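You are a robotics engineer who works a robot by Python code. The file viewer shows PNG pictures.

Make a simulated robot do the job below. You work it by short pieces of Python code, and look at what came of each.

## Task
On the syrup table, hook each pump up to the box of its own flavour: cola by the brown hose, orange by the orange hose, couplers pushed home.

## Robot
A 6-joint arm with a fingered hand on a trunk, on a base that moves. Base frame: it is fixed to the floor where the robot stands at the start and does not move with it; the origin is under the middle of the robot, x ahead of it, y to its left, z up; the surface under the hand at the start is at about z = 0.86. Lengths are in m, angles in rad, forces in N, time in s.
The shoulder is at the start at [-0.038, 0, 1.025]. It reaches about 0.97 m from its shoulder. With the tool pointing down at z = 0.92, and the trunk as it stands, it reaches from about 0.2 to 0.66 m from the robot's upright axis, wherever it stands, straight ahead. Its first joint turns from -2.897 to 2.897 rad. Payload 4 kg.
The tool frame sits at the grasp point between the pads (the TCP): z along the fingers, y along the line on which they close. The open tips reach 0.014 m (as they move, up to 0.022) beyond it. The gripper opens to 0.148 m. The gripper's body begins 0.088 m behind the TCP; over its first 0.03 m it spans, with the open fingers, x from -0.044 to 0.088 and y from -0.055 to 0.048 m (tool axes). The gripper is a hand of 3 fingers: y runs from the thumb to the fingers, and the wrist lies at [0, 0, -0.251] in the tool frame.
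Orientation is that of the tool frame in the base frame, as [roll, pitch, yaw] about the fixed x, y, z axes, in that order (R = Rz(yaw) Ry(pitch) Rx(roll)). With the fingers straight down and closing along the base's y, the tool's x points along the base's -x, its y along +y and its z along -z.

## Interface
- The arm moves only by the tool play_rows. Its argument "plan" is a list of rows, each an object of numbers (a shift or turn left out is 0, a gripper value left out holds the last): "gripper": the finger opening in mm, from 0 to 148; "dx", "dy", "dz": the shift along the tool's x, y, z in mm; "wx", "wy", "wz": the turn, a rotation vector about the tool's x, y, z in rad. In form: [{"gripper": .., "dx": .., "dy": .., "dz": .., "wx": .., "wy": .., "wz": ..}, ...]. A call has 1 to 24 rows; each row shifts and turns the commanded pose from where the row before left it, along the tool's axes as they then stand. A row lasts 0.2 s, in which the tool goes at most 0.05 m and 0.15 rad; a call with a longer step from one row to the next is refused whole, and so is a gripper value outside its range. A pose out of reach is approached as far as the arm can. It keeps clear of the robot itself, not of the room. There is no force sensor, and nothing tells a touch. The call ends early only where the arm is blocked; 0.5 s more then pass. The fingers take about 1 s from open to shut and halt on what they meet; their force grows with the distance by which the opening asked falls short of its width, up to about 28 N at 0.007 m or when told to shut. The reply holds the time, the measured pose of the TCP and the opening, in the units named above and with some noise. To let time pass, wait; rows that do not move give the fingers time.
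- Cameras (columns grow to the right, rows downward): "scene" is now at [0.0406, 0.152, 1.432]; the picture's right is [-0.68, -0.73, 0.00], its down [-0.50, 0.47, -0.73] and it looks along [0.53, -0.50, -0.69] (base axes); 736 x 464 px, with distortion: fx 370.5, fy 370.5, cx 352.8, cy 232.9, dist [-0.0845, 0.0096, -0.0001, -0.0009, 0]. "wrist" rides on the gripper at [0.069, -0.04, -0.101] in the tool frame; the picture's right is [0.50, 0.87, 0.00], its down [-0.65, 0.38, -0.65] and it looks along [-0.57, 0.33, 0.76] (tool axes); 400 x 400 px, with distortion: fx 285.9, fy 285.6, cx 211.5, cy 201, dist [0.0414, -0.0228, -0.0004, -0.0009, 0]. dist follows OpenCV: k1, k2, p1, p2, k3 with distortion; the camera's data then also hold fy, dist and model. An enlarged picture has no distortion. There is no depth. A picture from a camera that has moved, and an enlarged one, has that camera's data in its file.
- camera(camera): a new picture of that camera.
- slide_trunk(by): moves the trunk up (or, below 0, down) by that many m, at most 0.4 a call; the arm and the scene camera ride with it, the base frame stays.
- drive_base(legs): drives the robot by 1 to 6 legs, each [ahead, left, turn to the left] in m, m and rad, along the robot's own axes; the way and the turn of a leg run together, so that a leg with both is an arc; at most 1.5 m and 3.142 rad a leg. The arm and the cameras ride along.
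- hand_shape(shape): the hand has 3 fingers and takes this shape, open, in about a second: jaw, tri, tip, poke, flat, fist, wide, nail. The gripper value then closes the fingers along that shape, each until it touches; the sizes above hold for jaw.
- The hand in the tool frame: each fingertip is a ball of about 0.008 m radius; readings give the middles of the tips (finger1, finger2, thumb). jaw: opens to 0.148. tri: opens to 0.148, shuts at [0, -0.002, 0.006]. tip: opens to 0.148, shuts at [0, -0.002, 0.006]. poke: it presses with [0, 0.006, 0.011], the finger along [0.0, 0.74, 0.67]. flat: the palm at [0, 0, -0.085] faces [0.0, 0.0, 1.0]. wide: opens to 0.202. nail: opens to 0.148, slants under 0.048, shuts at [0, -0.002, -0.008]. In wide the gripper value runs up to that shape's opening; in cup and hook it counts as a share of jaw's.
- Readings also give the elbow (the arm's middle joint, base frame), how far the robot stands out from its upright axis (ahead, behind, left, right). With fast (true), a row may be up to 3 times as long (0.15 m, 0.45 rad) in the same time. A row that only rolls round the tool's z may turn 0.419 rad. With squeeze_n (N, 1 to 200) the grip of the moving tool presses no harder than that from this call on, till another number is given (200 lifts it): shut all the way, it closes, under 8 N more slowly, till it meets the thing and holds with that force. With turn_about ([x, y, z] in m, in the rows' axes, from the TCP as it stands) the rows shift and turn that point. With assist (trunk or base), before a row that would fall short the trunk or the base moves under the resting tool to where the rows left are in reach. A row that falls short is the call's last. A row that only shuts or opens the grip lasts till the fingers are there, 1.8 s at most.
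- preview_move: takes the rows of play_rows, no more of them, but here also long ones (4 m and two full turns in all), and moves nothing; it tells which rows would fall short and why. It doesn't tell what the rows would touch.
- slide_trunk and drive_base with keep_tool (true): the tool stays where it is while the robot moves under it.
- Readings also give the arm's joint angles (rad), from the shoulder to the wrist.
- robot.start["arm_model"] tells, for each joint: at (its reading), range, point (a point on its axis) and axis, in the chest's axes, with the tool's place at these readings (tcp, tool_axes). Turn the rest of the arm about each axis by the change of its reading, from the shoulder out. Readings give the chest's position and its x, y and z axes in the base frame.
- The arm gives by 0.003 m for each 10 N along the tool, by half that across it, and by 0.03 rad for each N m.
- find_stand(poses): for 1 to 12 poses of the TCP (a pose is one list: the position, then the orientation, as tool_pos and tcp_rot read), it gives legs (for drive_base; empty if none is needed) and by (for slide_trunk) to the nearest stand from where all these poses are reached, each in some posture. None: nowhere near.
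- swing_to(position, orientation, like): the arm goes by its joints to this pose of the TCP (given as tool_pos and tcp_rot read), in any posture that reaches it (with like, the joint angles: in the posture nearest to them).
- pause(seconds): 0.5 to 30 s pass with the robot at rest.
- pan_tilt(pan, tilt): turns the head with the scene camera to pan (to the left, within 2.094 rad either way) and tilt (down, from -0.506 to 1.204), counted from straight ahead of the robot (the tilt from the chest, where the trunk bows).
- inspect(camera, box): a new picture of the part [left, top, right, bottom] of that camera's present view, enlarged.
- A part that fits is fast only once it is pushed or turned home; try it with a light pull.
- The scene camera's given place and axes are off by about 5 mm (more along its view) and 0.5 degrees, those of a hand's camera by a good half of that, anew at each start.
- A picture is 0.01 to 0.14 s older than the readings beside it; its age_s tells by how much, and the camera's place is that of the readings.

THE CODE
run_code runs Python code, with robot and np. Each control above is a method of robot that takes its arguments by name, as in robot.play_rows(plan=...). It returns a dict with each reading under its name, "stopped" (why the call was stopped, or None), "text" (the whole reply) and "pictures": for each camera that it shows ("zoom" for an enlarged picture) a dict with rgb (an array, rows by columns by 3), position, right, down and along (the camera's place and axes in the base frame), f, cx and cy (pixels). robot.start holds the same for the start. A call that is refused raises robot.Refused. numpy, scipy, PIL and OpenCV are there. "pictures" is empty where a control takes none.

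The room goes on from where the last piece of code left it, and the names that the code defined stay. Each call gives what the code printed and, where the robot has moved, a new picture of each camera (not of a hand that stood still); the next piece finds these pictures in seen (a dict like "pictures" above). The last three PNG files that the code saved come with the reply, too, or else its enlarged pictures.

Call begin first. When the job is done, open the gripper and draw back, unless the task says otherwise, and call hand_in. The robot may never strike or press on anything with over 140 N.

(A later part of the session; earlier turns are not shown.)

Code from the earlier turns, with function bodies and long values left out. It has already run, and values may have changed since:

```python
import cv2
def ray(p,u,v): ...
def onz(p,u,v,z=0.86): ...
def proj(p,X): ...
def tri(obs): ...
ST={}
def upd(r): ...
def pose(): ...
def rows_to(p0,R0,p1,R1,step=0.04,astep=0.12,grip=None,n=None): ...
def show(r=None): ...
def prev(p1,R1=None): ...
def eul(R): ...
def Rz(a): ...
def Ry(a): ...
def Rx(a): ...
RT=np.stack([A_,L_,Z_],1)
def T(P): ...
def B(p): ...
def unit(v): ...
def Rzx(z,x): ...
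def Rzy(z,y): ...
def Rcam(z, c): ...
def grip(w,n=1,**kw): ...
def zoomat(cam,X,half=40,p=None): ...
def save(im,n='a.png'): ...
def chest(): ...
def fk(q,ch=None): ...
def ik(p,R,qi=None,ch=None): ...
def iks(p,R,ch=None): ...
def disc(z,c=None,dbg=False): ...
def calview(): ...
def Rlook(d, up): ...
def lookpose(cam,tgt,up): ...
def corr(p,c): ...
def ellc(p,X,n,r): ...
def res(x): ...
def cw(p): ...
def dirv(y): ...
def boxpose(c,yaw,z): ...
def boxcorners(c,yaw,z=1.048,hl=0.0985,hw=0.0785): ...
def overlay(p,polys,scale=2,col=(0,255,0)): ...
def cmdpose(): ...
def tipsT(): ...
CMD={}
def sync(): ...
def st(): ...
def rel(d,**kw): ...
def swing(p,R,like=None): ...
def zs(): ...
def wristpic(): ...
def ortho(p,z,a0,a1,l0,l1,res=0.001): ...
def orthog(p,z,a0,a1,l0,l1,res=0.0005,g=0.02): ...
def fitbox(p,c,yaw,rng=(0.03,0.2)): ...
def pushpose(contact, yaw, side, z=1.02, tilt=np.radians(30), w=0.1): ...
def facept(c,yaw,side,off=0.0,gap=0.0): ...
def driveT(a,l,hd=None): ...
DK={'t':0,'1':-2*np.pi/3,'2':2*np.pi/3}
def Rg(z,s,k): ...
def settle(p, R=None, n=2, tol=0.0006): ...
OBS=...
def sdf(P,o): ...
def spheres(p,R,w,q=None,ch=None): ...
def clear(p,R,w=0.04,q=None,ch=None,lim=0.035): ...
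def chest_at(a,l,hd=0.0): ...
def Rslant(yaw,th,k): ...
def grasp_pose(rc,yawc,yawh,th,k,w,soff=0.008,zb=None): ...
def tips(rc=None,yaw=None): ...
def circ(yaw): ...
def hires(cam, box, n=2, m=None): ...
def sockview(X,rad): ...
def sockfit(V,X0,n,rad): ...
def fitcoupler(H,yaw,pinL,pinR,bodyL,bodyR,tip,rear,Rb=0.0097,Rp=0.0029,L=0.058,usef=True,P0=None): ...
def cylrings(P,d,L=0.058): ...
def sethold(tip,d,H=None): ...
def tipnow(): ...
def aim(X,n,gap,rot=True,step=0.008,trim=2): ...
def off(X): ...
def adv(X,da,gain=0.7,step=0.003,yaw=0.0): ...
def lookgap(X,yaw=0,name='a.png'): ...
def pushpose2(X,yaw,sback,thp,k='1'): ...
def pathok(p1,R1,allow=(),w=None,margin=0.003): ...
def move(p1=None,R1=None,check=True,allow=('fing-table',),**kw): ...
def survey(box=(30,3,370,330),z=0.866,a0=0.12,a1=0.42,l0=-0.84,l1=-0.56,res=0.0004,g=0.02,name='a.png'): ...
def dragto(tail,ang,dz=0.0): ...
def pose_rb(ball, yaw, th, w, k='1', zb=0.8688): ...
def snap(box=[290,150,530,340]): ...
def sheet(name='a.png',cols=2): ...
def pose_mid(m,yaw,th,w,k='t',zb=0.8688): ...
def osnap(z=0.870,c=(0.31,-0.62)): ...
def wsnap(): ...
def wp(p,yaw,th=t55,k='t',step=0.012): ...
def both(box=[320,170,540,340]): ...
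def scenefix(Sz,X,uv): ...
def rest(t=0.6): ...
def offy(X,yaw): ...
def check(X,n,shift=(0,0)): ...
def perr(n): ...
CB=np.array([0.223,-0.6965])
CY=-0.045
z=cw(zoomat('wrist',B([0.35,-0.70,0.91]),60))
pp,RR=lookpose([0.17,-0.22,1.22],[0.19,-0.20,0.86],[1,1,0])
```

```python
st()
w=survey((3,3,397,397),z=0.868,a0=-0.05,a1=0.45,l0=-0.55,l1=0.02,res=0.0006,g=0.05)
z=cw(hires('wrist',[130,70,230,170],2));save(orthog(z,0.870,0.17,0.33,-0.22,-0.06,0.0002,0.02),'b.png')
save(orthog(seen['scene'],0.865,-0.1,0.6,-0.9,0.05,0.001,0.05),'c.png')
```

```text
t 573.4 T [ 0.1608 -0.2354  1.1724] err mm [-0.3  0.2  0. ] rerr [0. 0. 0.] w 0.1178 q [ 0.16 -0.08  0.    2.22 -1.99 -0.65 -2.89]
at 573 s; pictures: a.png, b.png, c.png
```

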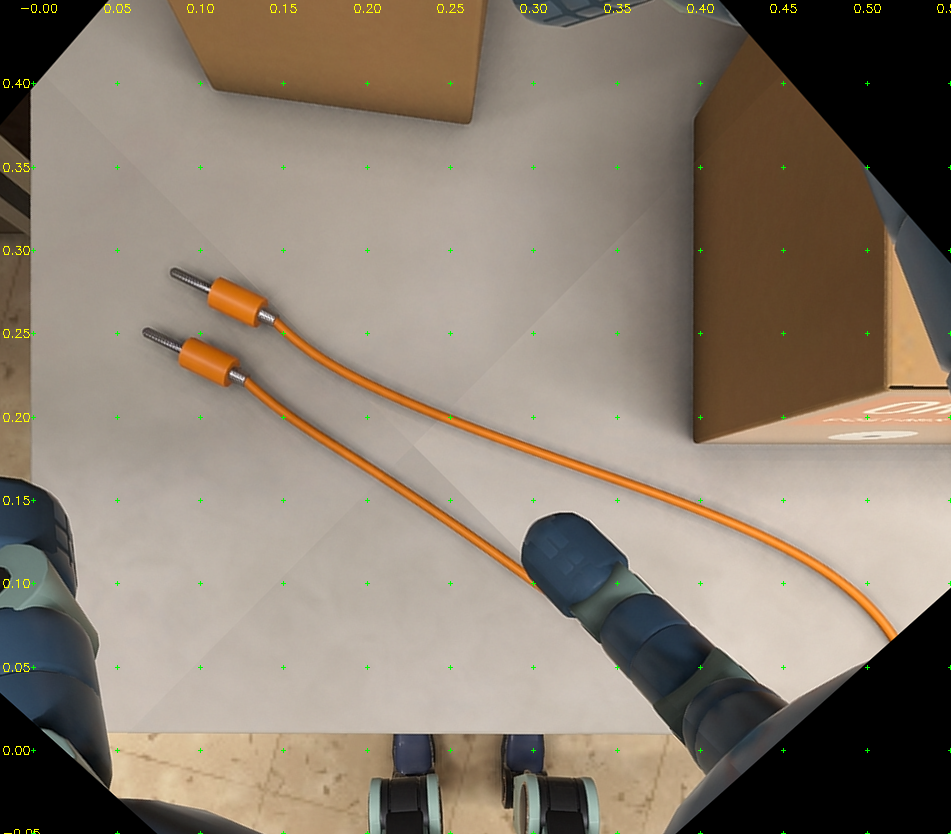

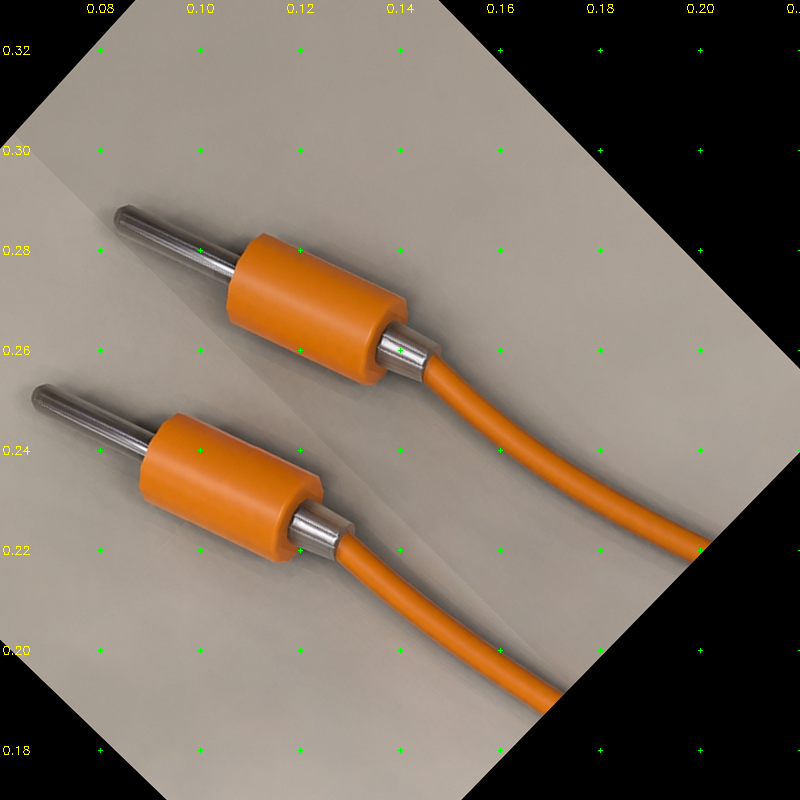

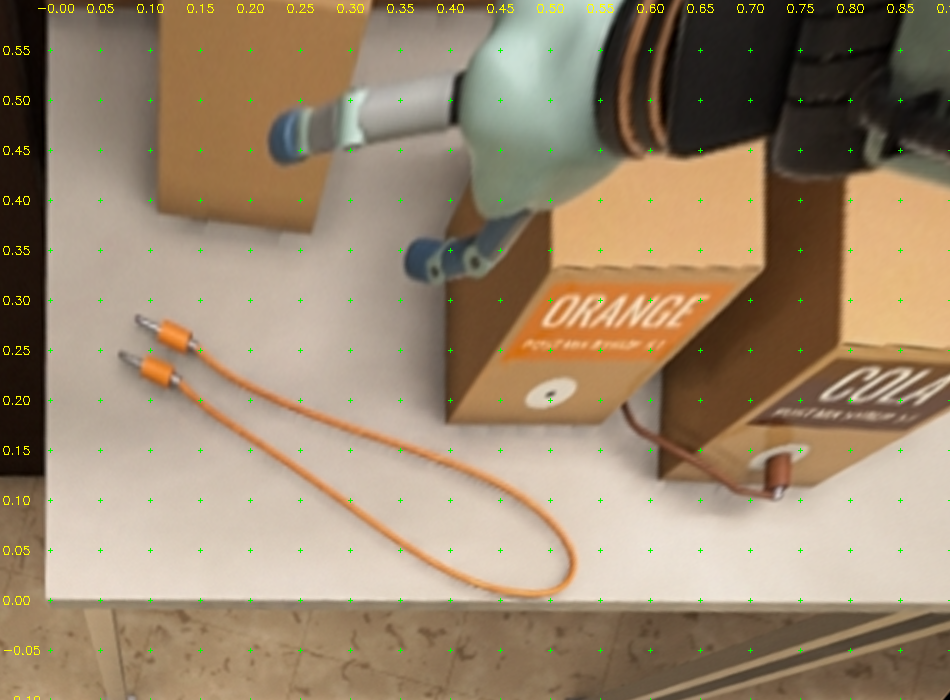

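```python
rcA=np.array([0.2620,-0.1365]);yA=np.radians(64.5);rcB=np.array([0.2262,-0.1190])
OBS['plain']=([0.485,-0.197],-0.13,[0.10,0.08],1.048)
XO=B([0.384,-0.877,0.910])
t57=np.radians(57)
print(DK)
for k in 't1':
  for ba,bl in [(-0.301,-0.3026),(-0.30,-0.45),(-0.25,-0.55),(-0.22,-0.62),(-0.22,-0.70)]:
    ch=chest_at(ba,bl);print(k,'base',ba,bl)
    for nm,(pp,RR) in dict(grasp=grasp_pose(rcA,yA,yA,t57,k,0.032,0.010),mid=(B([0.08,-0.6,1.15]),Rslant(0.3,t57,k)),pump=(B([0.355,-0.877,0.918]),Rslant(0,t57,k)),push=pushpose2(XO,0,0.04,np.radians(70),k)).items():
        qs=[q for q in iks(pp,RR,ch)]
        print('   ',nm,[(np.round(q,2).tolist(),clear(pp,RR,0.034,q,ch,0.015)) for q in qs])
```

```text
{'t': 0, '1': -2.0943951023931953, '2': 2.0943951023931953}
t base -0.301 -0.3026
    grasp [([0.03, 0.9, 0.0, 1.8, -1.4, -0.89, -2.72], ['fing-table 0']), ([0.03, 0.9, 0.0, 1.8, 1.74, 0.89, 0.42], ['fing-table 0'])]
    mid [([1.11, 0.24, 0.0, 2.09, -1.84, -1.12, -2.25], []), ([1.11, 0.24, 0.0, 2.09, 1.31, 1.12, 0.89], [])]
    pump []
    push []
t base -0.3 -0.45
    grasp [([-0.26, 0.92, 0.0, 1.74, -1.14, -0.76, -2.73], ['fing-table 0']), ([-0.26, 0.92, 0.0, 1.74, 2.0, 0.76, 0.42], ['fing-table 0'])]
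    mid [([0.87, -0.06, 0.0, 2.46, -1.64, -0.95, -2.31], []), ([0.87, -0.06, 0.0, 2.46, 1.5, 0.95, 0.83], [])]
    pump [([0.74, 1.08, 0.0, 1.22, -1.43, -0.65, -2.16], ['fing-opump 2']), ([0.74, 1.08, 0.0, 1.22, 1.72, 0.65, 0.98], ['fing-opump 2'])]
    push [([0.79, 1.14, 0.0, 1.31, -1.08, -0.89, -2.52], []), ([0.79, 1.14, 0.0, 1.31, 2.06, 0.89, 0.62], [])]
t base -0.25 -0.55
    grasp [([-0.48, 0.92, 0.0, 1.77, -0.86, -0.69, -2.85], ['fing-table 0']), ([-0.48, 0.92, 0.0, 1.77, 2.29, 0.69, 0.3], ['fing-table 0'])]
    mid []
    pump [([0.67, 0.88, 0.0, 1.7, -1.01, -0.71, -2.61], ['fing-opump 2']), ([0.67, 0.88, 0.0, 1.7, 2.13, 0.71, 0.53], ['fing-opump 2'])]
    push [([0.71, 0.98, 0.0, 1.77, -0.84, -1.03, -2.84], []), ([0.71, 0.98, 0.0, 1.77, 2.31, 1.03, 0.3], [])]
t base -0.22 -0.62
    grasp [([-0.63, 0.94, 0.0, 1.73, -0.68, -0.63, -2.9], ['fing-table 0']), ([-0.63, 0.94, 0.0, 1.73, 2.46, 0.63, 0.25], ['fing-table 0'])]
    mid []
    pump [([0.59, 0.79, 0.0, 1.95, -0.78, -0.78, -2.83], ['fing-opump 2']), ([0.59, 0.79, 0.0, 1.95, 2.36, 0.78, 0.31], ['fing-opump 2'])]
    push [([0.64, 0.91, 0.0, 2.01, -0.69, -1.14, -2.99], []), ([0.64, 0.91, 0.0, 2.01, 2.45, 1.14, 0.15], [])]
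t base -0.22 -0.7
    grasp [([-0.74, 1.02, 0.0, 1.51, -0.64, -0.49, -2.83], ['fing-table 0', 'fore-orange 12']), ([-0.74, 1.02, 0.0, 1.51, 2.5, 0.49, 0.31], ['fing-table 0', 'fore-orange 12'])]
    mid []
    pump [([0.43, 0.74, 0.0, 2.09, -0.54, -0.81, -2.96], ['fing-opump 2']), ([0.43, 0.74, 0.0, 2.09, 2.6, 0.81, 0.18], ['fing-opump 2'])]
    push [([0.47, 0.88, 0.0, 2.15, 2.65, 1.21, 0.06], [])]
1 base -0.301 -0.3026
    grasp [([0.03, 0.9, 0.0, 1.8, -1.4, -0.89, 1.46], ['fing-table 0']), ([0.03, 0.9, 0.0, 1.8, 1.74, 0.89, -1.68], ['fing-table 0'])]
    mid [([1.11, 0.24, 0.0, 2.09, -1.84, -1.12, 1.94], []), ([1.11, 0.24, 0.0, 2.09, 1.31, 1.12, -1.2], [])]
    pump []
    push []
1 base -0.3 -0.45
    grasp [([-0.26, 0.92, 0.0, 1.74, -1.14, -0.76, 1.46], ['fing-table 0']), ([-0.26, 0.92, 0.0, 1.74, 2.0, 0.76, -1.68], ['fing-table 0'])]
    mid [([0.87, -0.06, 0.0, 2.46, -1.64, -0.95, 1.88], []), ([0.87, -0.06, 0.0, 2.46, 1.5, 0.95, -1.26], [])]
    pump [([0.74, 1.08, 0.0, 1.22, -1.43, -0.65, 2.03], ['fing-opump 2', 'cam-cola -0']), ([0.74, 1.08, 0.0, 1.22, 1.72, 0.65, -1.11], ['fing-opump 2', 'cam-cola -0'])]
    push [([0.79, 1.14, 0.0, 1.31, -1.08, -0.89, 1.66], ['cam-cola 1']), ([0.79, 1.14, 0.0, 1.31, 2.06, 0.89, -1.48], ['cam-cola 1'])]
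1 base -0.25 -0.55
    grasp [([-0.48, 0.92, 0.0, 1.77, -0.86, -0.69, 1.34], ['fing-table 0']), ([-0.48, 0.92, 0.0, 1.77, 2.29, 0.69, -1.8], ['fing-table 0'])]
    mid []
    pump [([0.67, 0.88, 0.0, 1.7, -1.01, -0.71, 1.58], ['fing-opump 2', 'cam-cola -0']), ([0.67, 0.88, 0.0, 1.7, 2.13, 0.71, -1.56], ['fing-opump 2', 'cam-cola -0'])]
    push [([0.71, 0.98, 0.0, 1.77, -0.84, -1.03, 1.35], ['cam-cola 1']), ([0.71, 0.98, 0.0, 1.77, 2.31, 1.03, -1.79], ['cam-cola 1'])]
1 base -0.22 -0.62
    grasp [([-0.63, 0.94, 0.0, 1.73, -0.68, -0.63, 1.29], ['fing-table 0']), ([-0.63, 0.94, 0.0, 1.73, 2.46, 0.63, -1.85], ['fing-table 0'])]
    mid []
    pump [([0.59, 0.79, 0.0, 1.95, -0.78, -0.78, 1.36], ['fing-opump 2', 'cam-cola -0']), ([0.59, 0.79, 0.0, 1.95, 2.36, 0.78, -1.78], ['fing-opump 2', 'cam-cola -0'])]
    push [([0.64, 0.91, 0.0, 2.01, -0.69, -1.14, 1.19], ['cam-cola 1']), ([0.64, 0.91, 0.0, 2.01, 2.45, 1.14, -1.95], ['cam-cola 1'])]
1 base -0.22 -0.7
    grasp [([-0.74, 1.02, 0.0, 1.51, -0.64, -0.49, 1.36], ['fing-table 0', 'fore-orange 12']), ([-0.74, 1.02, 0.0, 1.51, 2.5, 0.49, -1.79], ['fing-table 0', 'fore-orange 12'])]
    mid []
    pump [([0.43, 0.74, 0.0, 2.09, -0.54, -0.81, 1.22], ['fing-opump 2', 'cam-cola -0']), ([0.43, 0.74, 0.0, 2.09, 2.6, 0.81, -1.92], ['fing-opump 2', 'cam-cola -0'])]
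    push [([0.47, 0.88, 0.0, 2.15, -0.49, -1.21, 1.1], ['cam-cola 1']), ([0.47, 0.88, 0.0, 2.15, 2.65, 1.21, -2.04], ['cam-cola 1'])]
at 573 s; pictures: none, as the robot has not moved
```

```python
pg,Rgr=grasp_pose(rcA,yA,yA,t57,'t',0.032,0.010)
grip(32)
p1=B([0.17,-0.2,1.22])
qs=iks(p1,Rgr);print(np.round(qs,2))
ql=[q for q in qs if q[4]>0][0]
swing(p1,Rgr,ql)
```

```text
[[ 0.24  0.07  0.    2.02 -1.95 -1.11 -2.02]
 [ 0.24  0.07  0.    2.02  1.19  1.11  1.12]]
t 580.0 T [ 0.1706 -0.2     1.2213] err mm [0.6 0.  1.3] rerr [-0.     0.002  0.   ] w 0.0341 q [0.24 0.07 0.   2.02 1.19 1.11 1.13]
at 580 s; pictures: scene, wrist
```

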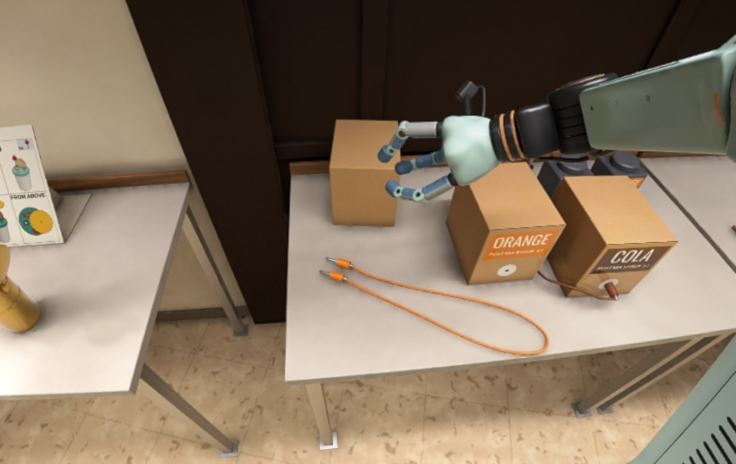

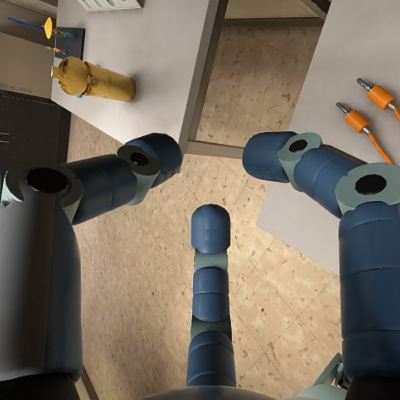

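```python
move(pg+np.array([0,0,0.12]),Rgr,step=0.03)
move(pg+np.array([0,0,0.035])-RT@dirv(yA)*0.01,Rgr,step=0.015)
z=cw(hires('wrist',[170,60,370,260],2));save(orthog(z,0.871,0.20,0.32,-0.18,-0.06,0.00015,0.01),'a.png')
print(np.round(tipsT(),4))
```

```text
t 582.3 T [ 0.266  -0.1265  1.0024] err mm [-1.  -0.4 -0.4] rerr [ 0.001 -0.     0.004] w 0.0341 q [0.04 0.63 0.   1.87 1.57 0.88 0.68]
t 583.9 T [ 0.2625 -0.1362  0.9177] err mm [-0.1 -1.1 -0.1] rerr [ 0.001 -0.     0.002] w 0.0341 q [0.05 0.81 0.   1.84 1.68 0.9  0.47]
[[ 0.2808 -0.1463  0.9038]
 [ 0.243  -0.1287  0.9049]
 [ 0.2709 -0.1196  0.9347]]
at 584 s; pictures: scene, wrist, a.png
```

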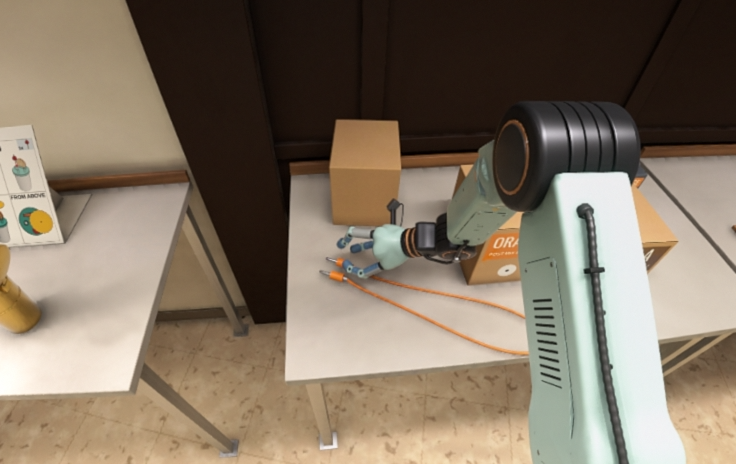

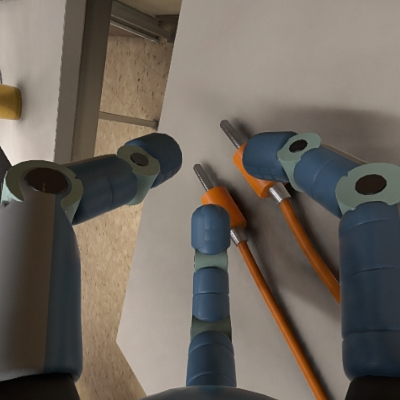

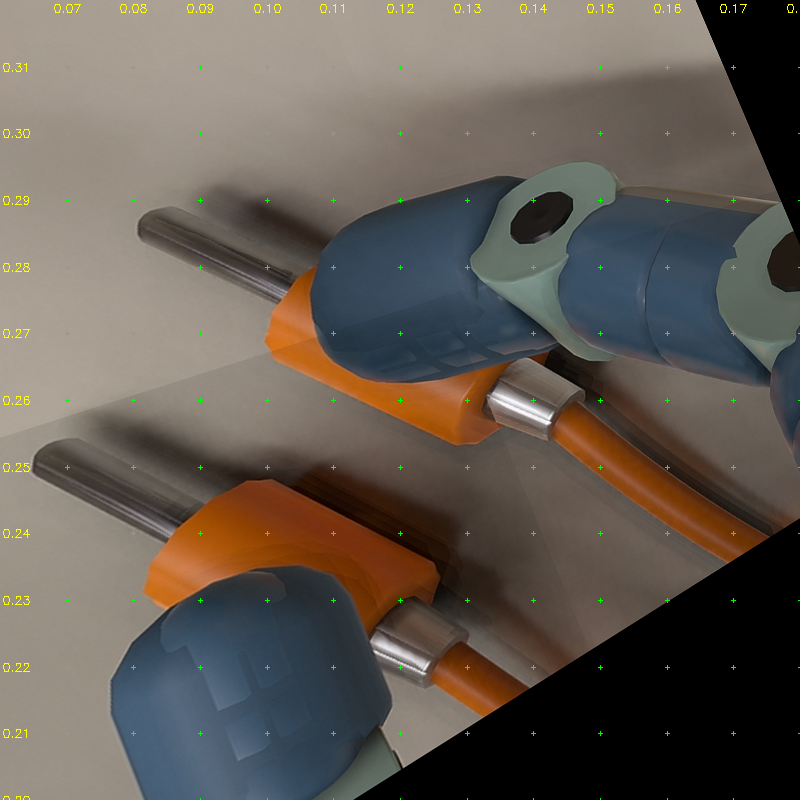

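```python
rcA=np.array([0.2620,-0.1363]);yA=np.radians(65)
pg,Rgr=grasp_pose(rcA,yA,yA,t57,'t',0.033,0.010)
move(pg+np.array([0,0,0.015]),Rgr,step=0.008);tips(rcA,yA)
e=pg+np.array([0,0,0.015])-pose()[0];e[2]=0
move(pg+e+np.array([0,0,0.003]),Rgr,step=0.004,check=False);tips(rcA,yA)
for i in range(4):
    rel([0,0,-0.002],check=False);tips(rcA,yA)
    if pose()[0][2]-CMD['p'][2]>0.002:break
print(np.round(tipsT(),4))
z=cw(hires('wrist',[130,60,330,260],2));save(z['rgb'],'a.png')
```

```text
t 584.9 T [ 0.267  -0.1264  0.8994] err mm [ 0.1 -0.7  1.4] rerr [-0.001 -0.001  0.005] w 0.0341 q [0.04 0.87 0.   1.8  1.7  0.9  0.46]
 s,e,h mm [[9.9, -21.2, 14.1], [9.3, 20.5, 15.1], [29.7, -0.6, 44.9]] w 0.0341
t 586.0 T [ 0.2666 -0.1245  0.8861] err mm [-0.3  0.6  0.1] rerr [-0.001 -0.001  0.005] w 0.0338 q [0.04 0.9  0.   1.79 1.72 0.9  0.43]
 s,e,h mm [[11.5, -20.0, 0.8], [10.9, 21.7, 1.8], [31.2, 0.6, 31.6]] w 0.0338
t 586.5 T [ 0.2659 -0.1259  0.8838] err mm [-0.9 -0.8 -0.2] rerr [0.    0.001 0.003] w 0.0338 q [0.04 0.9  0.   1.79 1.72 0.9  0.43]
 s,e,h mm [[9.9, -19.9, -1.6], [9.4, 21.8, -0.5], [29.7, 0.5, 29.3]] w 0.0338
t 587.0 T [ 0.2673 -0.1266  0.8822] err mm [ 0.4 -1.6  0.2] rerr [0.    0.001 0.003] w 0.0338 q [0.04 0.9  0.   1.79 1.72 0.9  0.43]
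 s,e,h mm [[8.8, -21.6, -2.2], [9.3, 20.2, -2.1], [29.6, -1.1, 27.7]] w 0.0338
t 587.7 T [ 0.2659 -0.1264  0.8814] err mm [-1.  -1.3  1.4] rerr [-0.001 -0.001  0.003] w 0.0337 q [0.04 0.91 0.   1.79 1.72 0.9  0.42]
 s,e,h mm [[9.9, -20.2, -3.2], [9.4, 21.7, -2.1], [29.2, 0.4, 26.9]] w 0.0337
t 588.4 T [ 0.2676 -0.1264  0.8793] err mm [ 0.8 -1.3  1.3] rerr [-0.001 -0.001  0.003] w 0.0318 q [0.04 0.91 0.   1.79 1.73 0.9  0.42]
 s,e,h mm [[11.2, -21.5, -4.1], [10.5, 19.4, -4.5], [29.9, -1.3, 24.8]] w 0.0318
[[ 0.2862 -0.1352  0.8674]
 [ 0.2488 -0.1185  0.867 ]
 [ 0.2758 -0.1097  0.8963]]
at 588 s; pictures: scene, wrist, a.png
```

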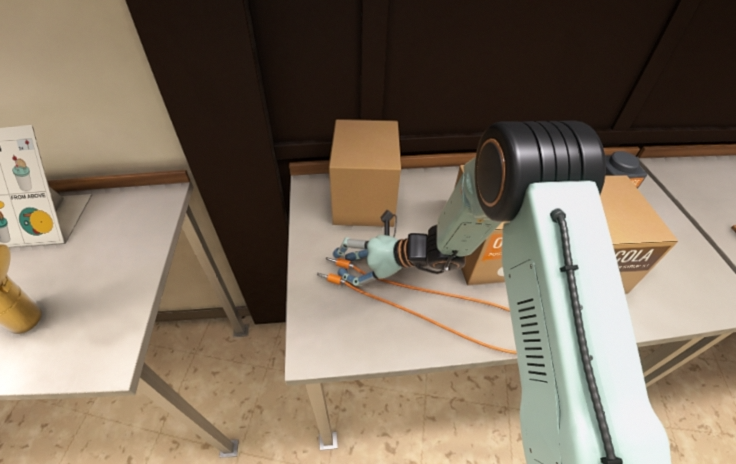

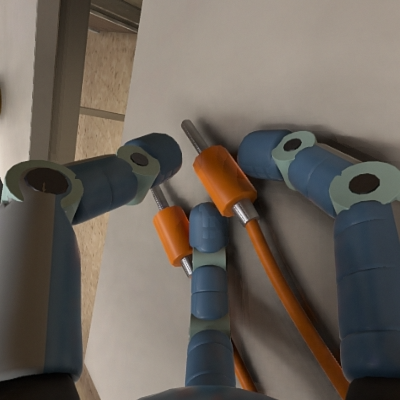

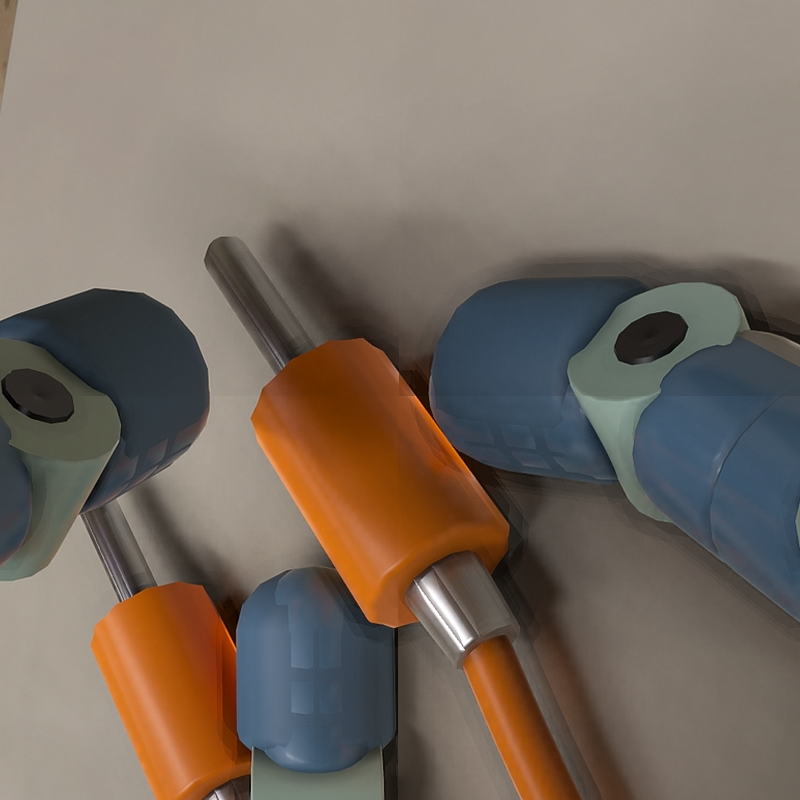

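```python
rel([0,0,-0.0013],check=False)
grip(0,squeeze_n=6);rest(0.8);tips(rcA,yA);circ(yA)
rel([0,0,0.012],step=0.004,check=False);circ(yA)
rel([0,0,0.03],step=0.008,check=False);rest(0.5);circ(yA)
z=cw(hires('wrist',[130,60,330,260],2));save(z['rgb'],'a.png')
```

```text
t 588.8 T [ 0.2678 -0.1263  0.879 ] err mm [ 1.  -1.2  2.3] rerr [ 0.002 -0.002  0.002] w 0.0328 q [0.04 0.91 0.   1.79 1.73 0.9  0.42]
 s,e,h mm [[12.3, -14.4, -3.1], [11.6, 17.6, -3.7], [23.1, 1.0, 13.5]] w 0.0172
 circle R 16.0, axis z 869.0, tips above axis [-0.6 -1.2 16. ]
t 592.4 T [ 0.2665 -0.1258  0.8891] err mm [-0.3 -0.7  0.4] rerr [ 0.001 -0.     0.003] w 0.0166 q [0.04 0.89 0.   1.8  1.72 0.9  0.44]
 circle R 16.0, axis z 879.2, tips above axis [ 1.2  0.5 16. ]
t 593.7 T [ 0.2663 -0.1243  0.9182] err mm [-0.5  0.8 -0.5] rerr [ 0.001 -0.     0.003] w 0.0165 q [0.04 0.82 0.   1.82 1.68 0.89 0.49]
 circle R 15.1, axis z 909.6, tips above axis [ 0.3 -0.9 15.1]
at 594 s; pictures: scene, wrist, a.png
```

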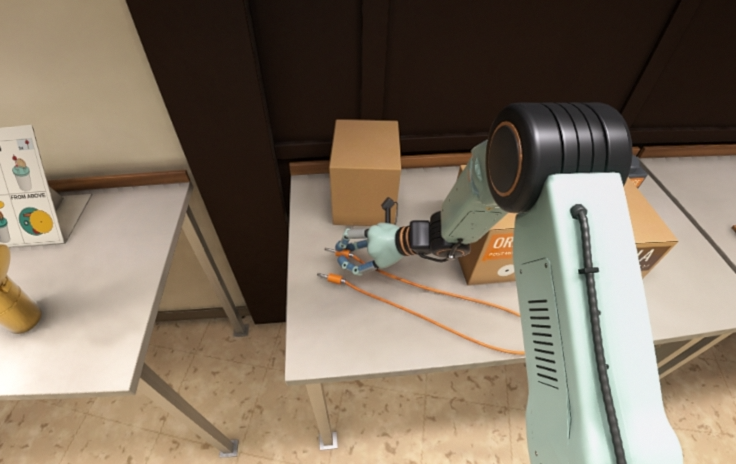

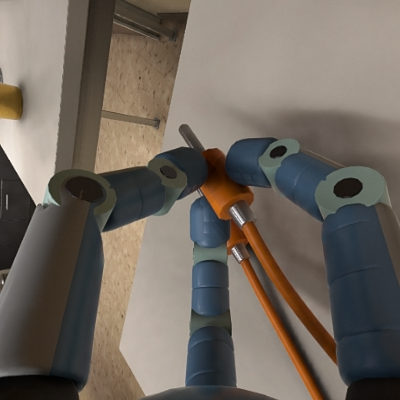

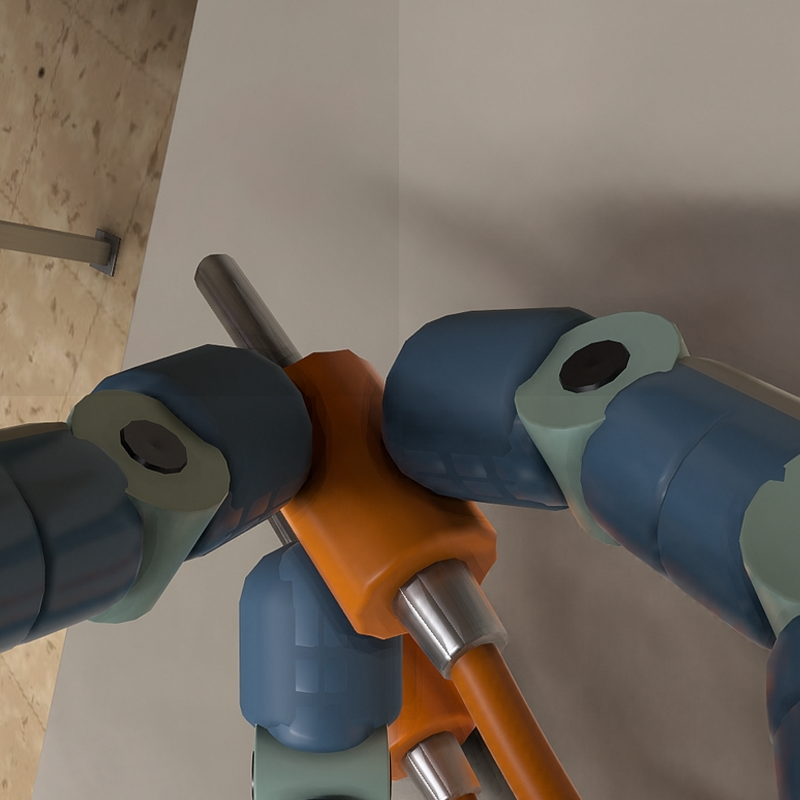

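```python
ims=[]
for i in range(5):
    rest(1.5);circ(yA);print(ST['gripper_width'])
    if i in(0,4): ims.append(robot.inspect(camera='wrist',box=[170,110,290,230])['pictures']['zoom']['rgb'])
save(np.hstack([cv2.resize(i,(600,600)) for i in ims]),'a.png')
```

```text
circle R 16.2, axis z 910.1, tips above axis [-0.4 -1.5 16.2]
0.0179
 circle R 16.2, axis z 910.1, tips above axis [-0.4 -1.5 16.2]
0.0179
 circle R 14.8, axis z 911.1, tips above axis [-0.9 -0.7 14.8]
0.0175
 circle R 14.8, axis z 911.1, tips above axis [-0.9 -0.7 14.8]
0.0175
 circle R 14.8, axis z 911.1, tips above axis [-0.9 -0.7 14.8]
0.0175
at 602 s; pictures: scene, wrist, a.png
```

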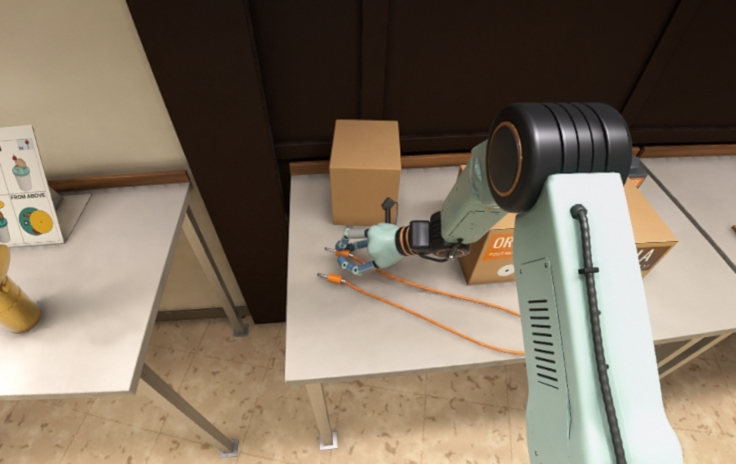

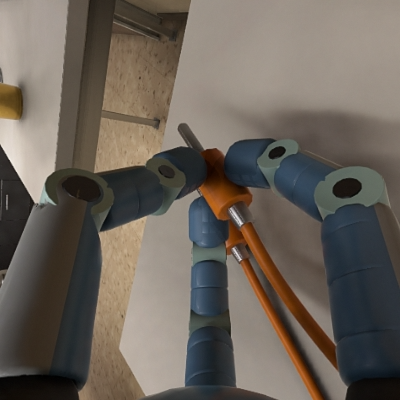

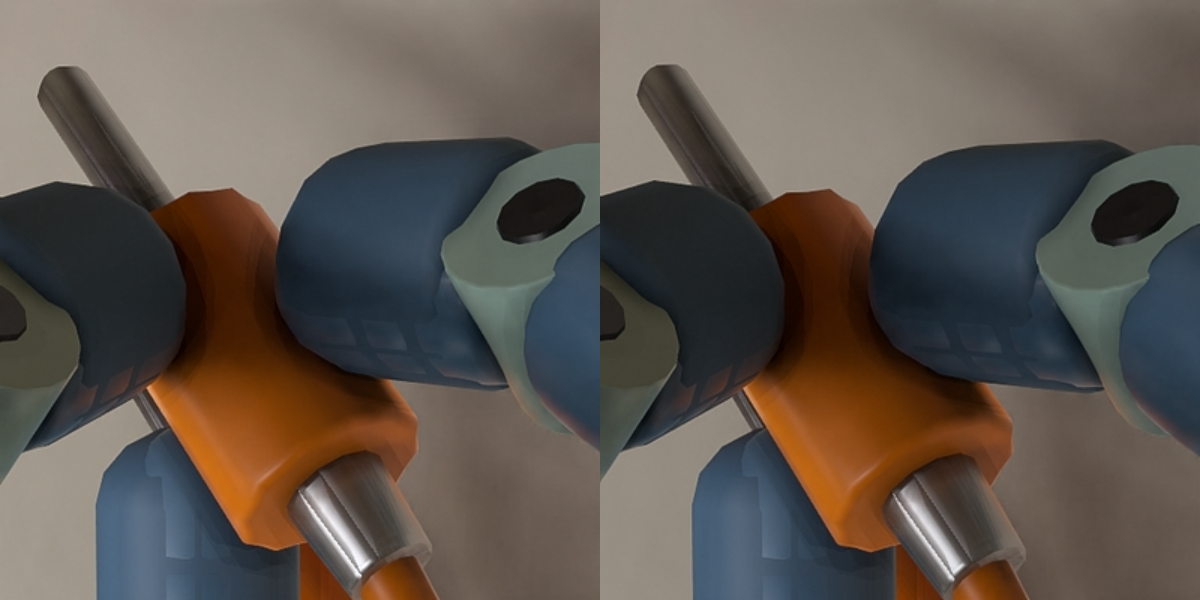

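```python
ims=[]
wp([0.19,-0.20,0.99],60,t57);snap([270,180,700,440])
wp([0.12,-0.33,1.07],52,t57);snap([270,180,700,440])
save(np.hstack([cv2.resize(i,(760,460)) for i in ims]),'a.png')
```

```text
t 604.2 T [ 0.188  -0.2005  0.9883] err mm [-2.  -0.5 -1.7] rerr [ 0.001 -0.002  0.004] w 0.0175 q [0.21 0.54 0.   2.16 1.65 0.95 0.42]
 circle R 14.8, axis z 980.9, tips above axis [-0.9 -0.8 14.8]
t 607.5 T [ 0.1196 -0.3297  1.0695] err mm [-0.4  0.3 -0.5] rerr [-0.002  0.003  0.001] w 0.018 q [0.58 0.28 0.   2.3  1.38 1.07 0.56]
 circle R 14.8, axis z 1062.0, tips above axis [-0.9 -0.7 14.8]
at 607 s; pictures: scene, wrist, a.png
```

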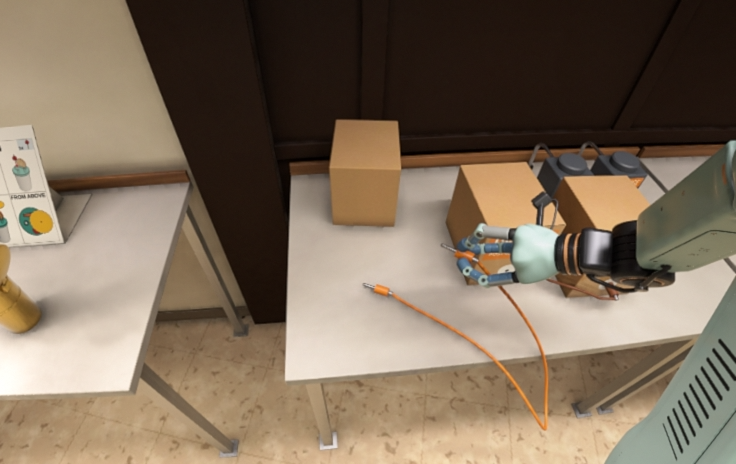

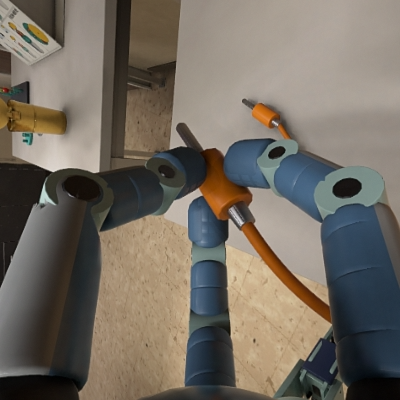

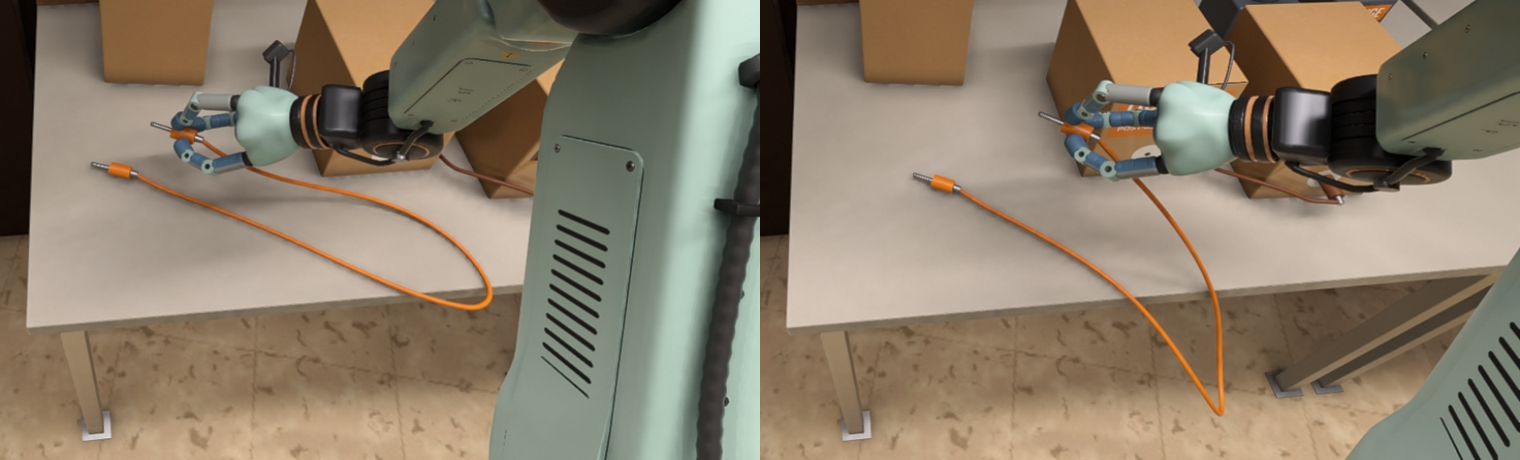

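```python
ims=[]
wp([0.16,-0.38,1.16],48,t57);snap([270,180,700,440])
wp([0.20,-0.52,1.19],40,t57);snap([270,180,700,440])
save(np.hstack([cv2.resize(i,(760,460)) for i in ims]),'a.png')
```

```text
t 609.9 T [ 0.1593 -0.3799  1.1591] err mm [-0.7  0.1 -0.9] rerr [-0.002  0.003  0.002] w 0.0181 q [0.64 0.19 0.   2.08 1.23 1.15 0.91]
 circle R 14.8, axis z 1152.0, tips above axis [-1.2 -1.  14.7]
t 613.1 T [ 0.1991 -0.5208  1.1899] err mm [-0.9 -0.8 -0.1] rerr [ 0.    -0.001 -0.001] w 0.0171 q [0.82 0.36 0.   1.73 1.16 1.26 1.08]
 circle R 14.8, axis z 1182.2, tips above axis [-0.6 -0.4 14.7]
at 613 s; pictures: scene, wrist, a.png
```

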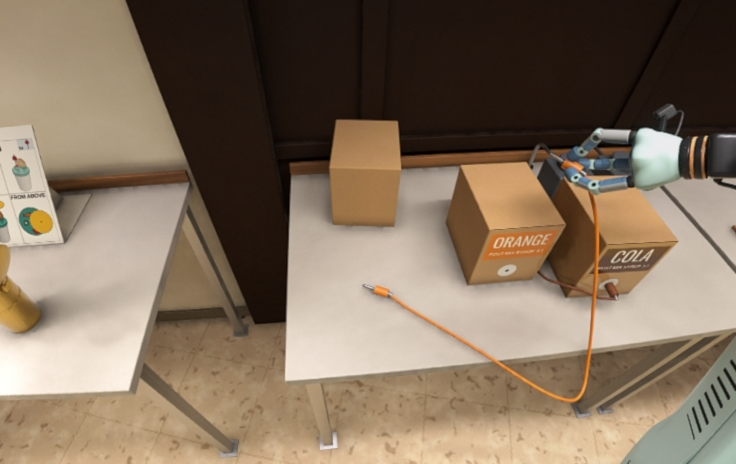

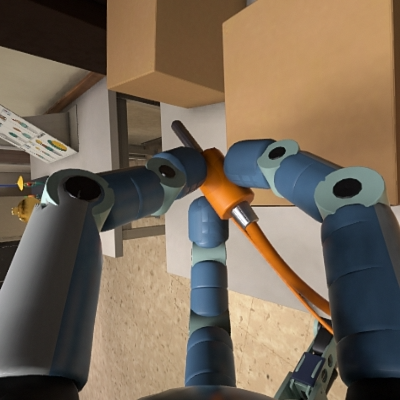

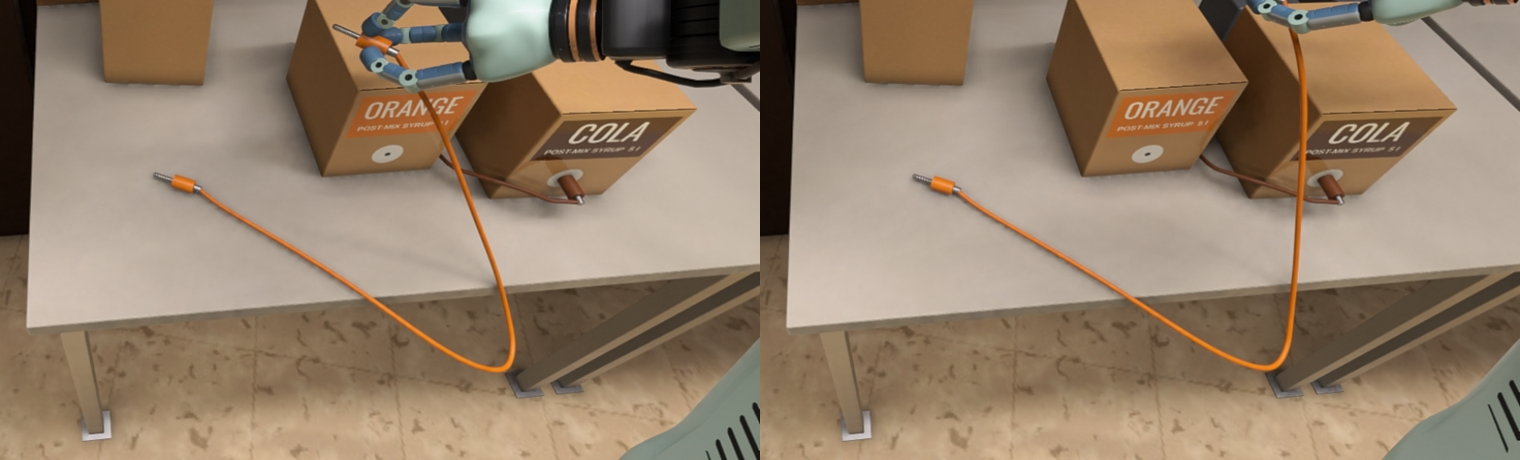

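```python
ims=[]
upd(robot.pan_tilt(pan=-0.3,tilt=0.85))
driveT(-0.29,-0.41);circ(np.radians(40));ims.append(robot.camera(camera='scene')['pictures']['scene']['rgb'])
driveT(-0.28,-0.51);circ(np.radians(40));st()
save(ims[0],'a.png')
```

```text
None [-0.2886 -0.4061  0.    ] 0.0040000000000000036
 circle R 6.4, axis z 1186.3, tips above axis [-1.5 -1.3  6.4]
None [-0.2843 -0.5106  0.    ] 0.0010000000000000009
 circle R 6.4, axis z 1185.1, tips above axis [-1.5 -1.3  6.4]
t 622.0 T [ 0.2174 -0.7291  1.1899] err mm [0. 0. 0.] rerr [0. 0. 0.] w 0.0 q [0.82 0.36 0.   1.73 1.16 1.26 1.08]
at 622 s; pictures: scene, wrist, a.png
```

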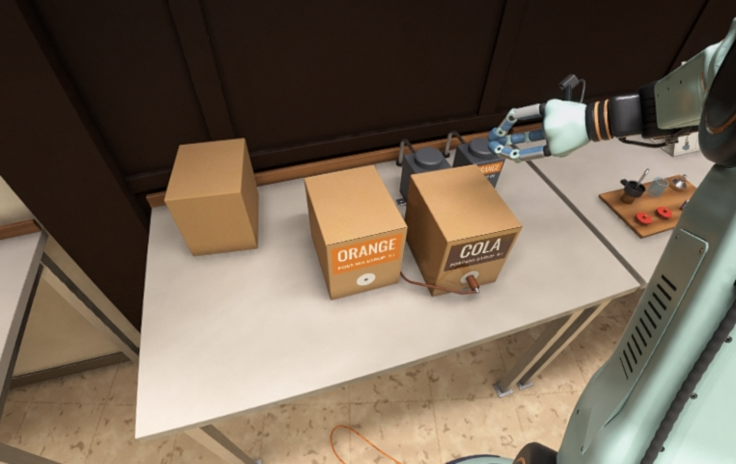

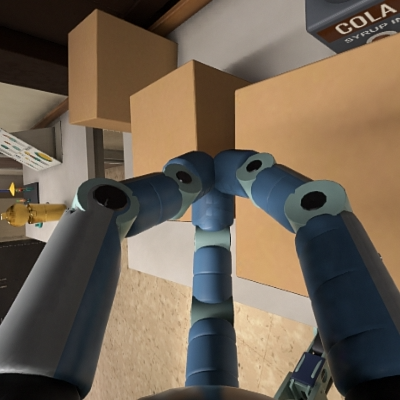

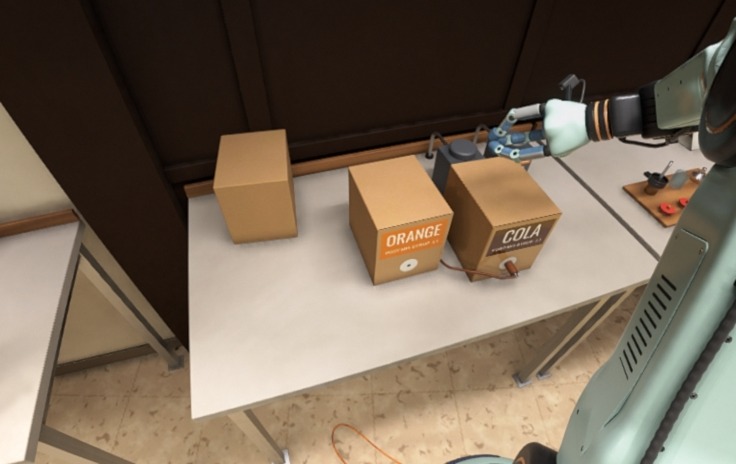

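```python
upd(robot.pan_tilt(pan=-0.15,tilt=1.204))
r=robot.camera(camera='scene');p=r['pictures']['scene'];print(T(p['position']),RT.T@np.array(p['along']))
print(r['text'])
save(cv2.resize(p['rgb'],None,fx=2,fy=2,interpolation=cv2.INTER_CUBIC),'a.png')
print(robot.start['arm_model'])
```

```text
[-0.2556 -0.3088  1.5325] [ 0.359  -0.0525 -0.9318]
taken
{'at': [1.2322, 0.16336, 0.0, 1.28282, 0.17855, 1.63084, -2.78642], 'range': [[-2.86234, 2.86234], [-1.46608, 2.05949], [0.0, 0.0], [0.03491, 2.56563], [-2.86234, 2.86234], [-2.00713, 2.00713], [-3.00197, 3.00197]], 'point': [[0.03, 0.0, -0.1675], [0.03, 0.0, 0.0], [0.0361, -0.0172, 0.1108], [0.0627, -0.0928, 0.3632], [0.0976, -0.1919, 0.4147], [0.175, -0.4118, 0.4439], [0.1882, -0.4118, 0.3752]], 'axis': [[0.0, 0.0, -1.0], [0.9432, 0.3322, 0.0], [0.0, 0.0, 0.0], [0.9432, 0.3322, 0.0], [0.3296, -0.9359, 0.1243], [0.9209, 0.3477, 0.1762], [0.1879, -0.0001, -0.9822]], 'slides': [False, False, False, False, False, False, False], 'tcp': [0.2221, -0.4118, 0.1977], 'tool_axes': [[-0.9822, 0.0, -0.1879], [0.0, 1.0, -0.0001], [0.1879, -0.0001, -0.9822]]}
at 623 s; pictures: scene, wrist, a.png
```

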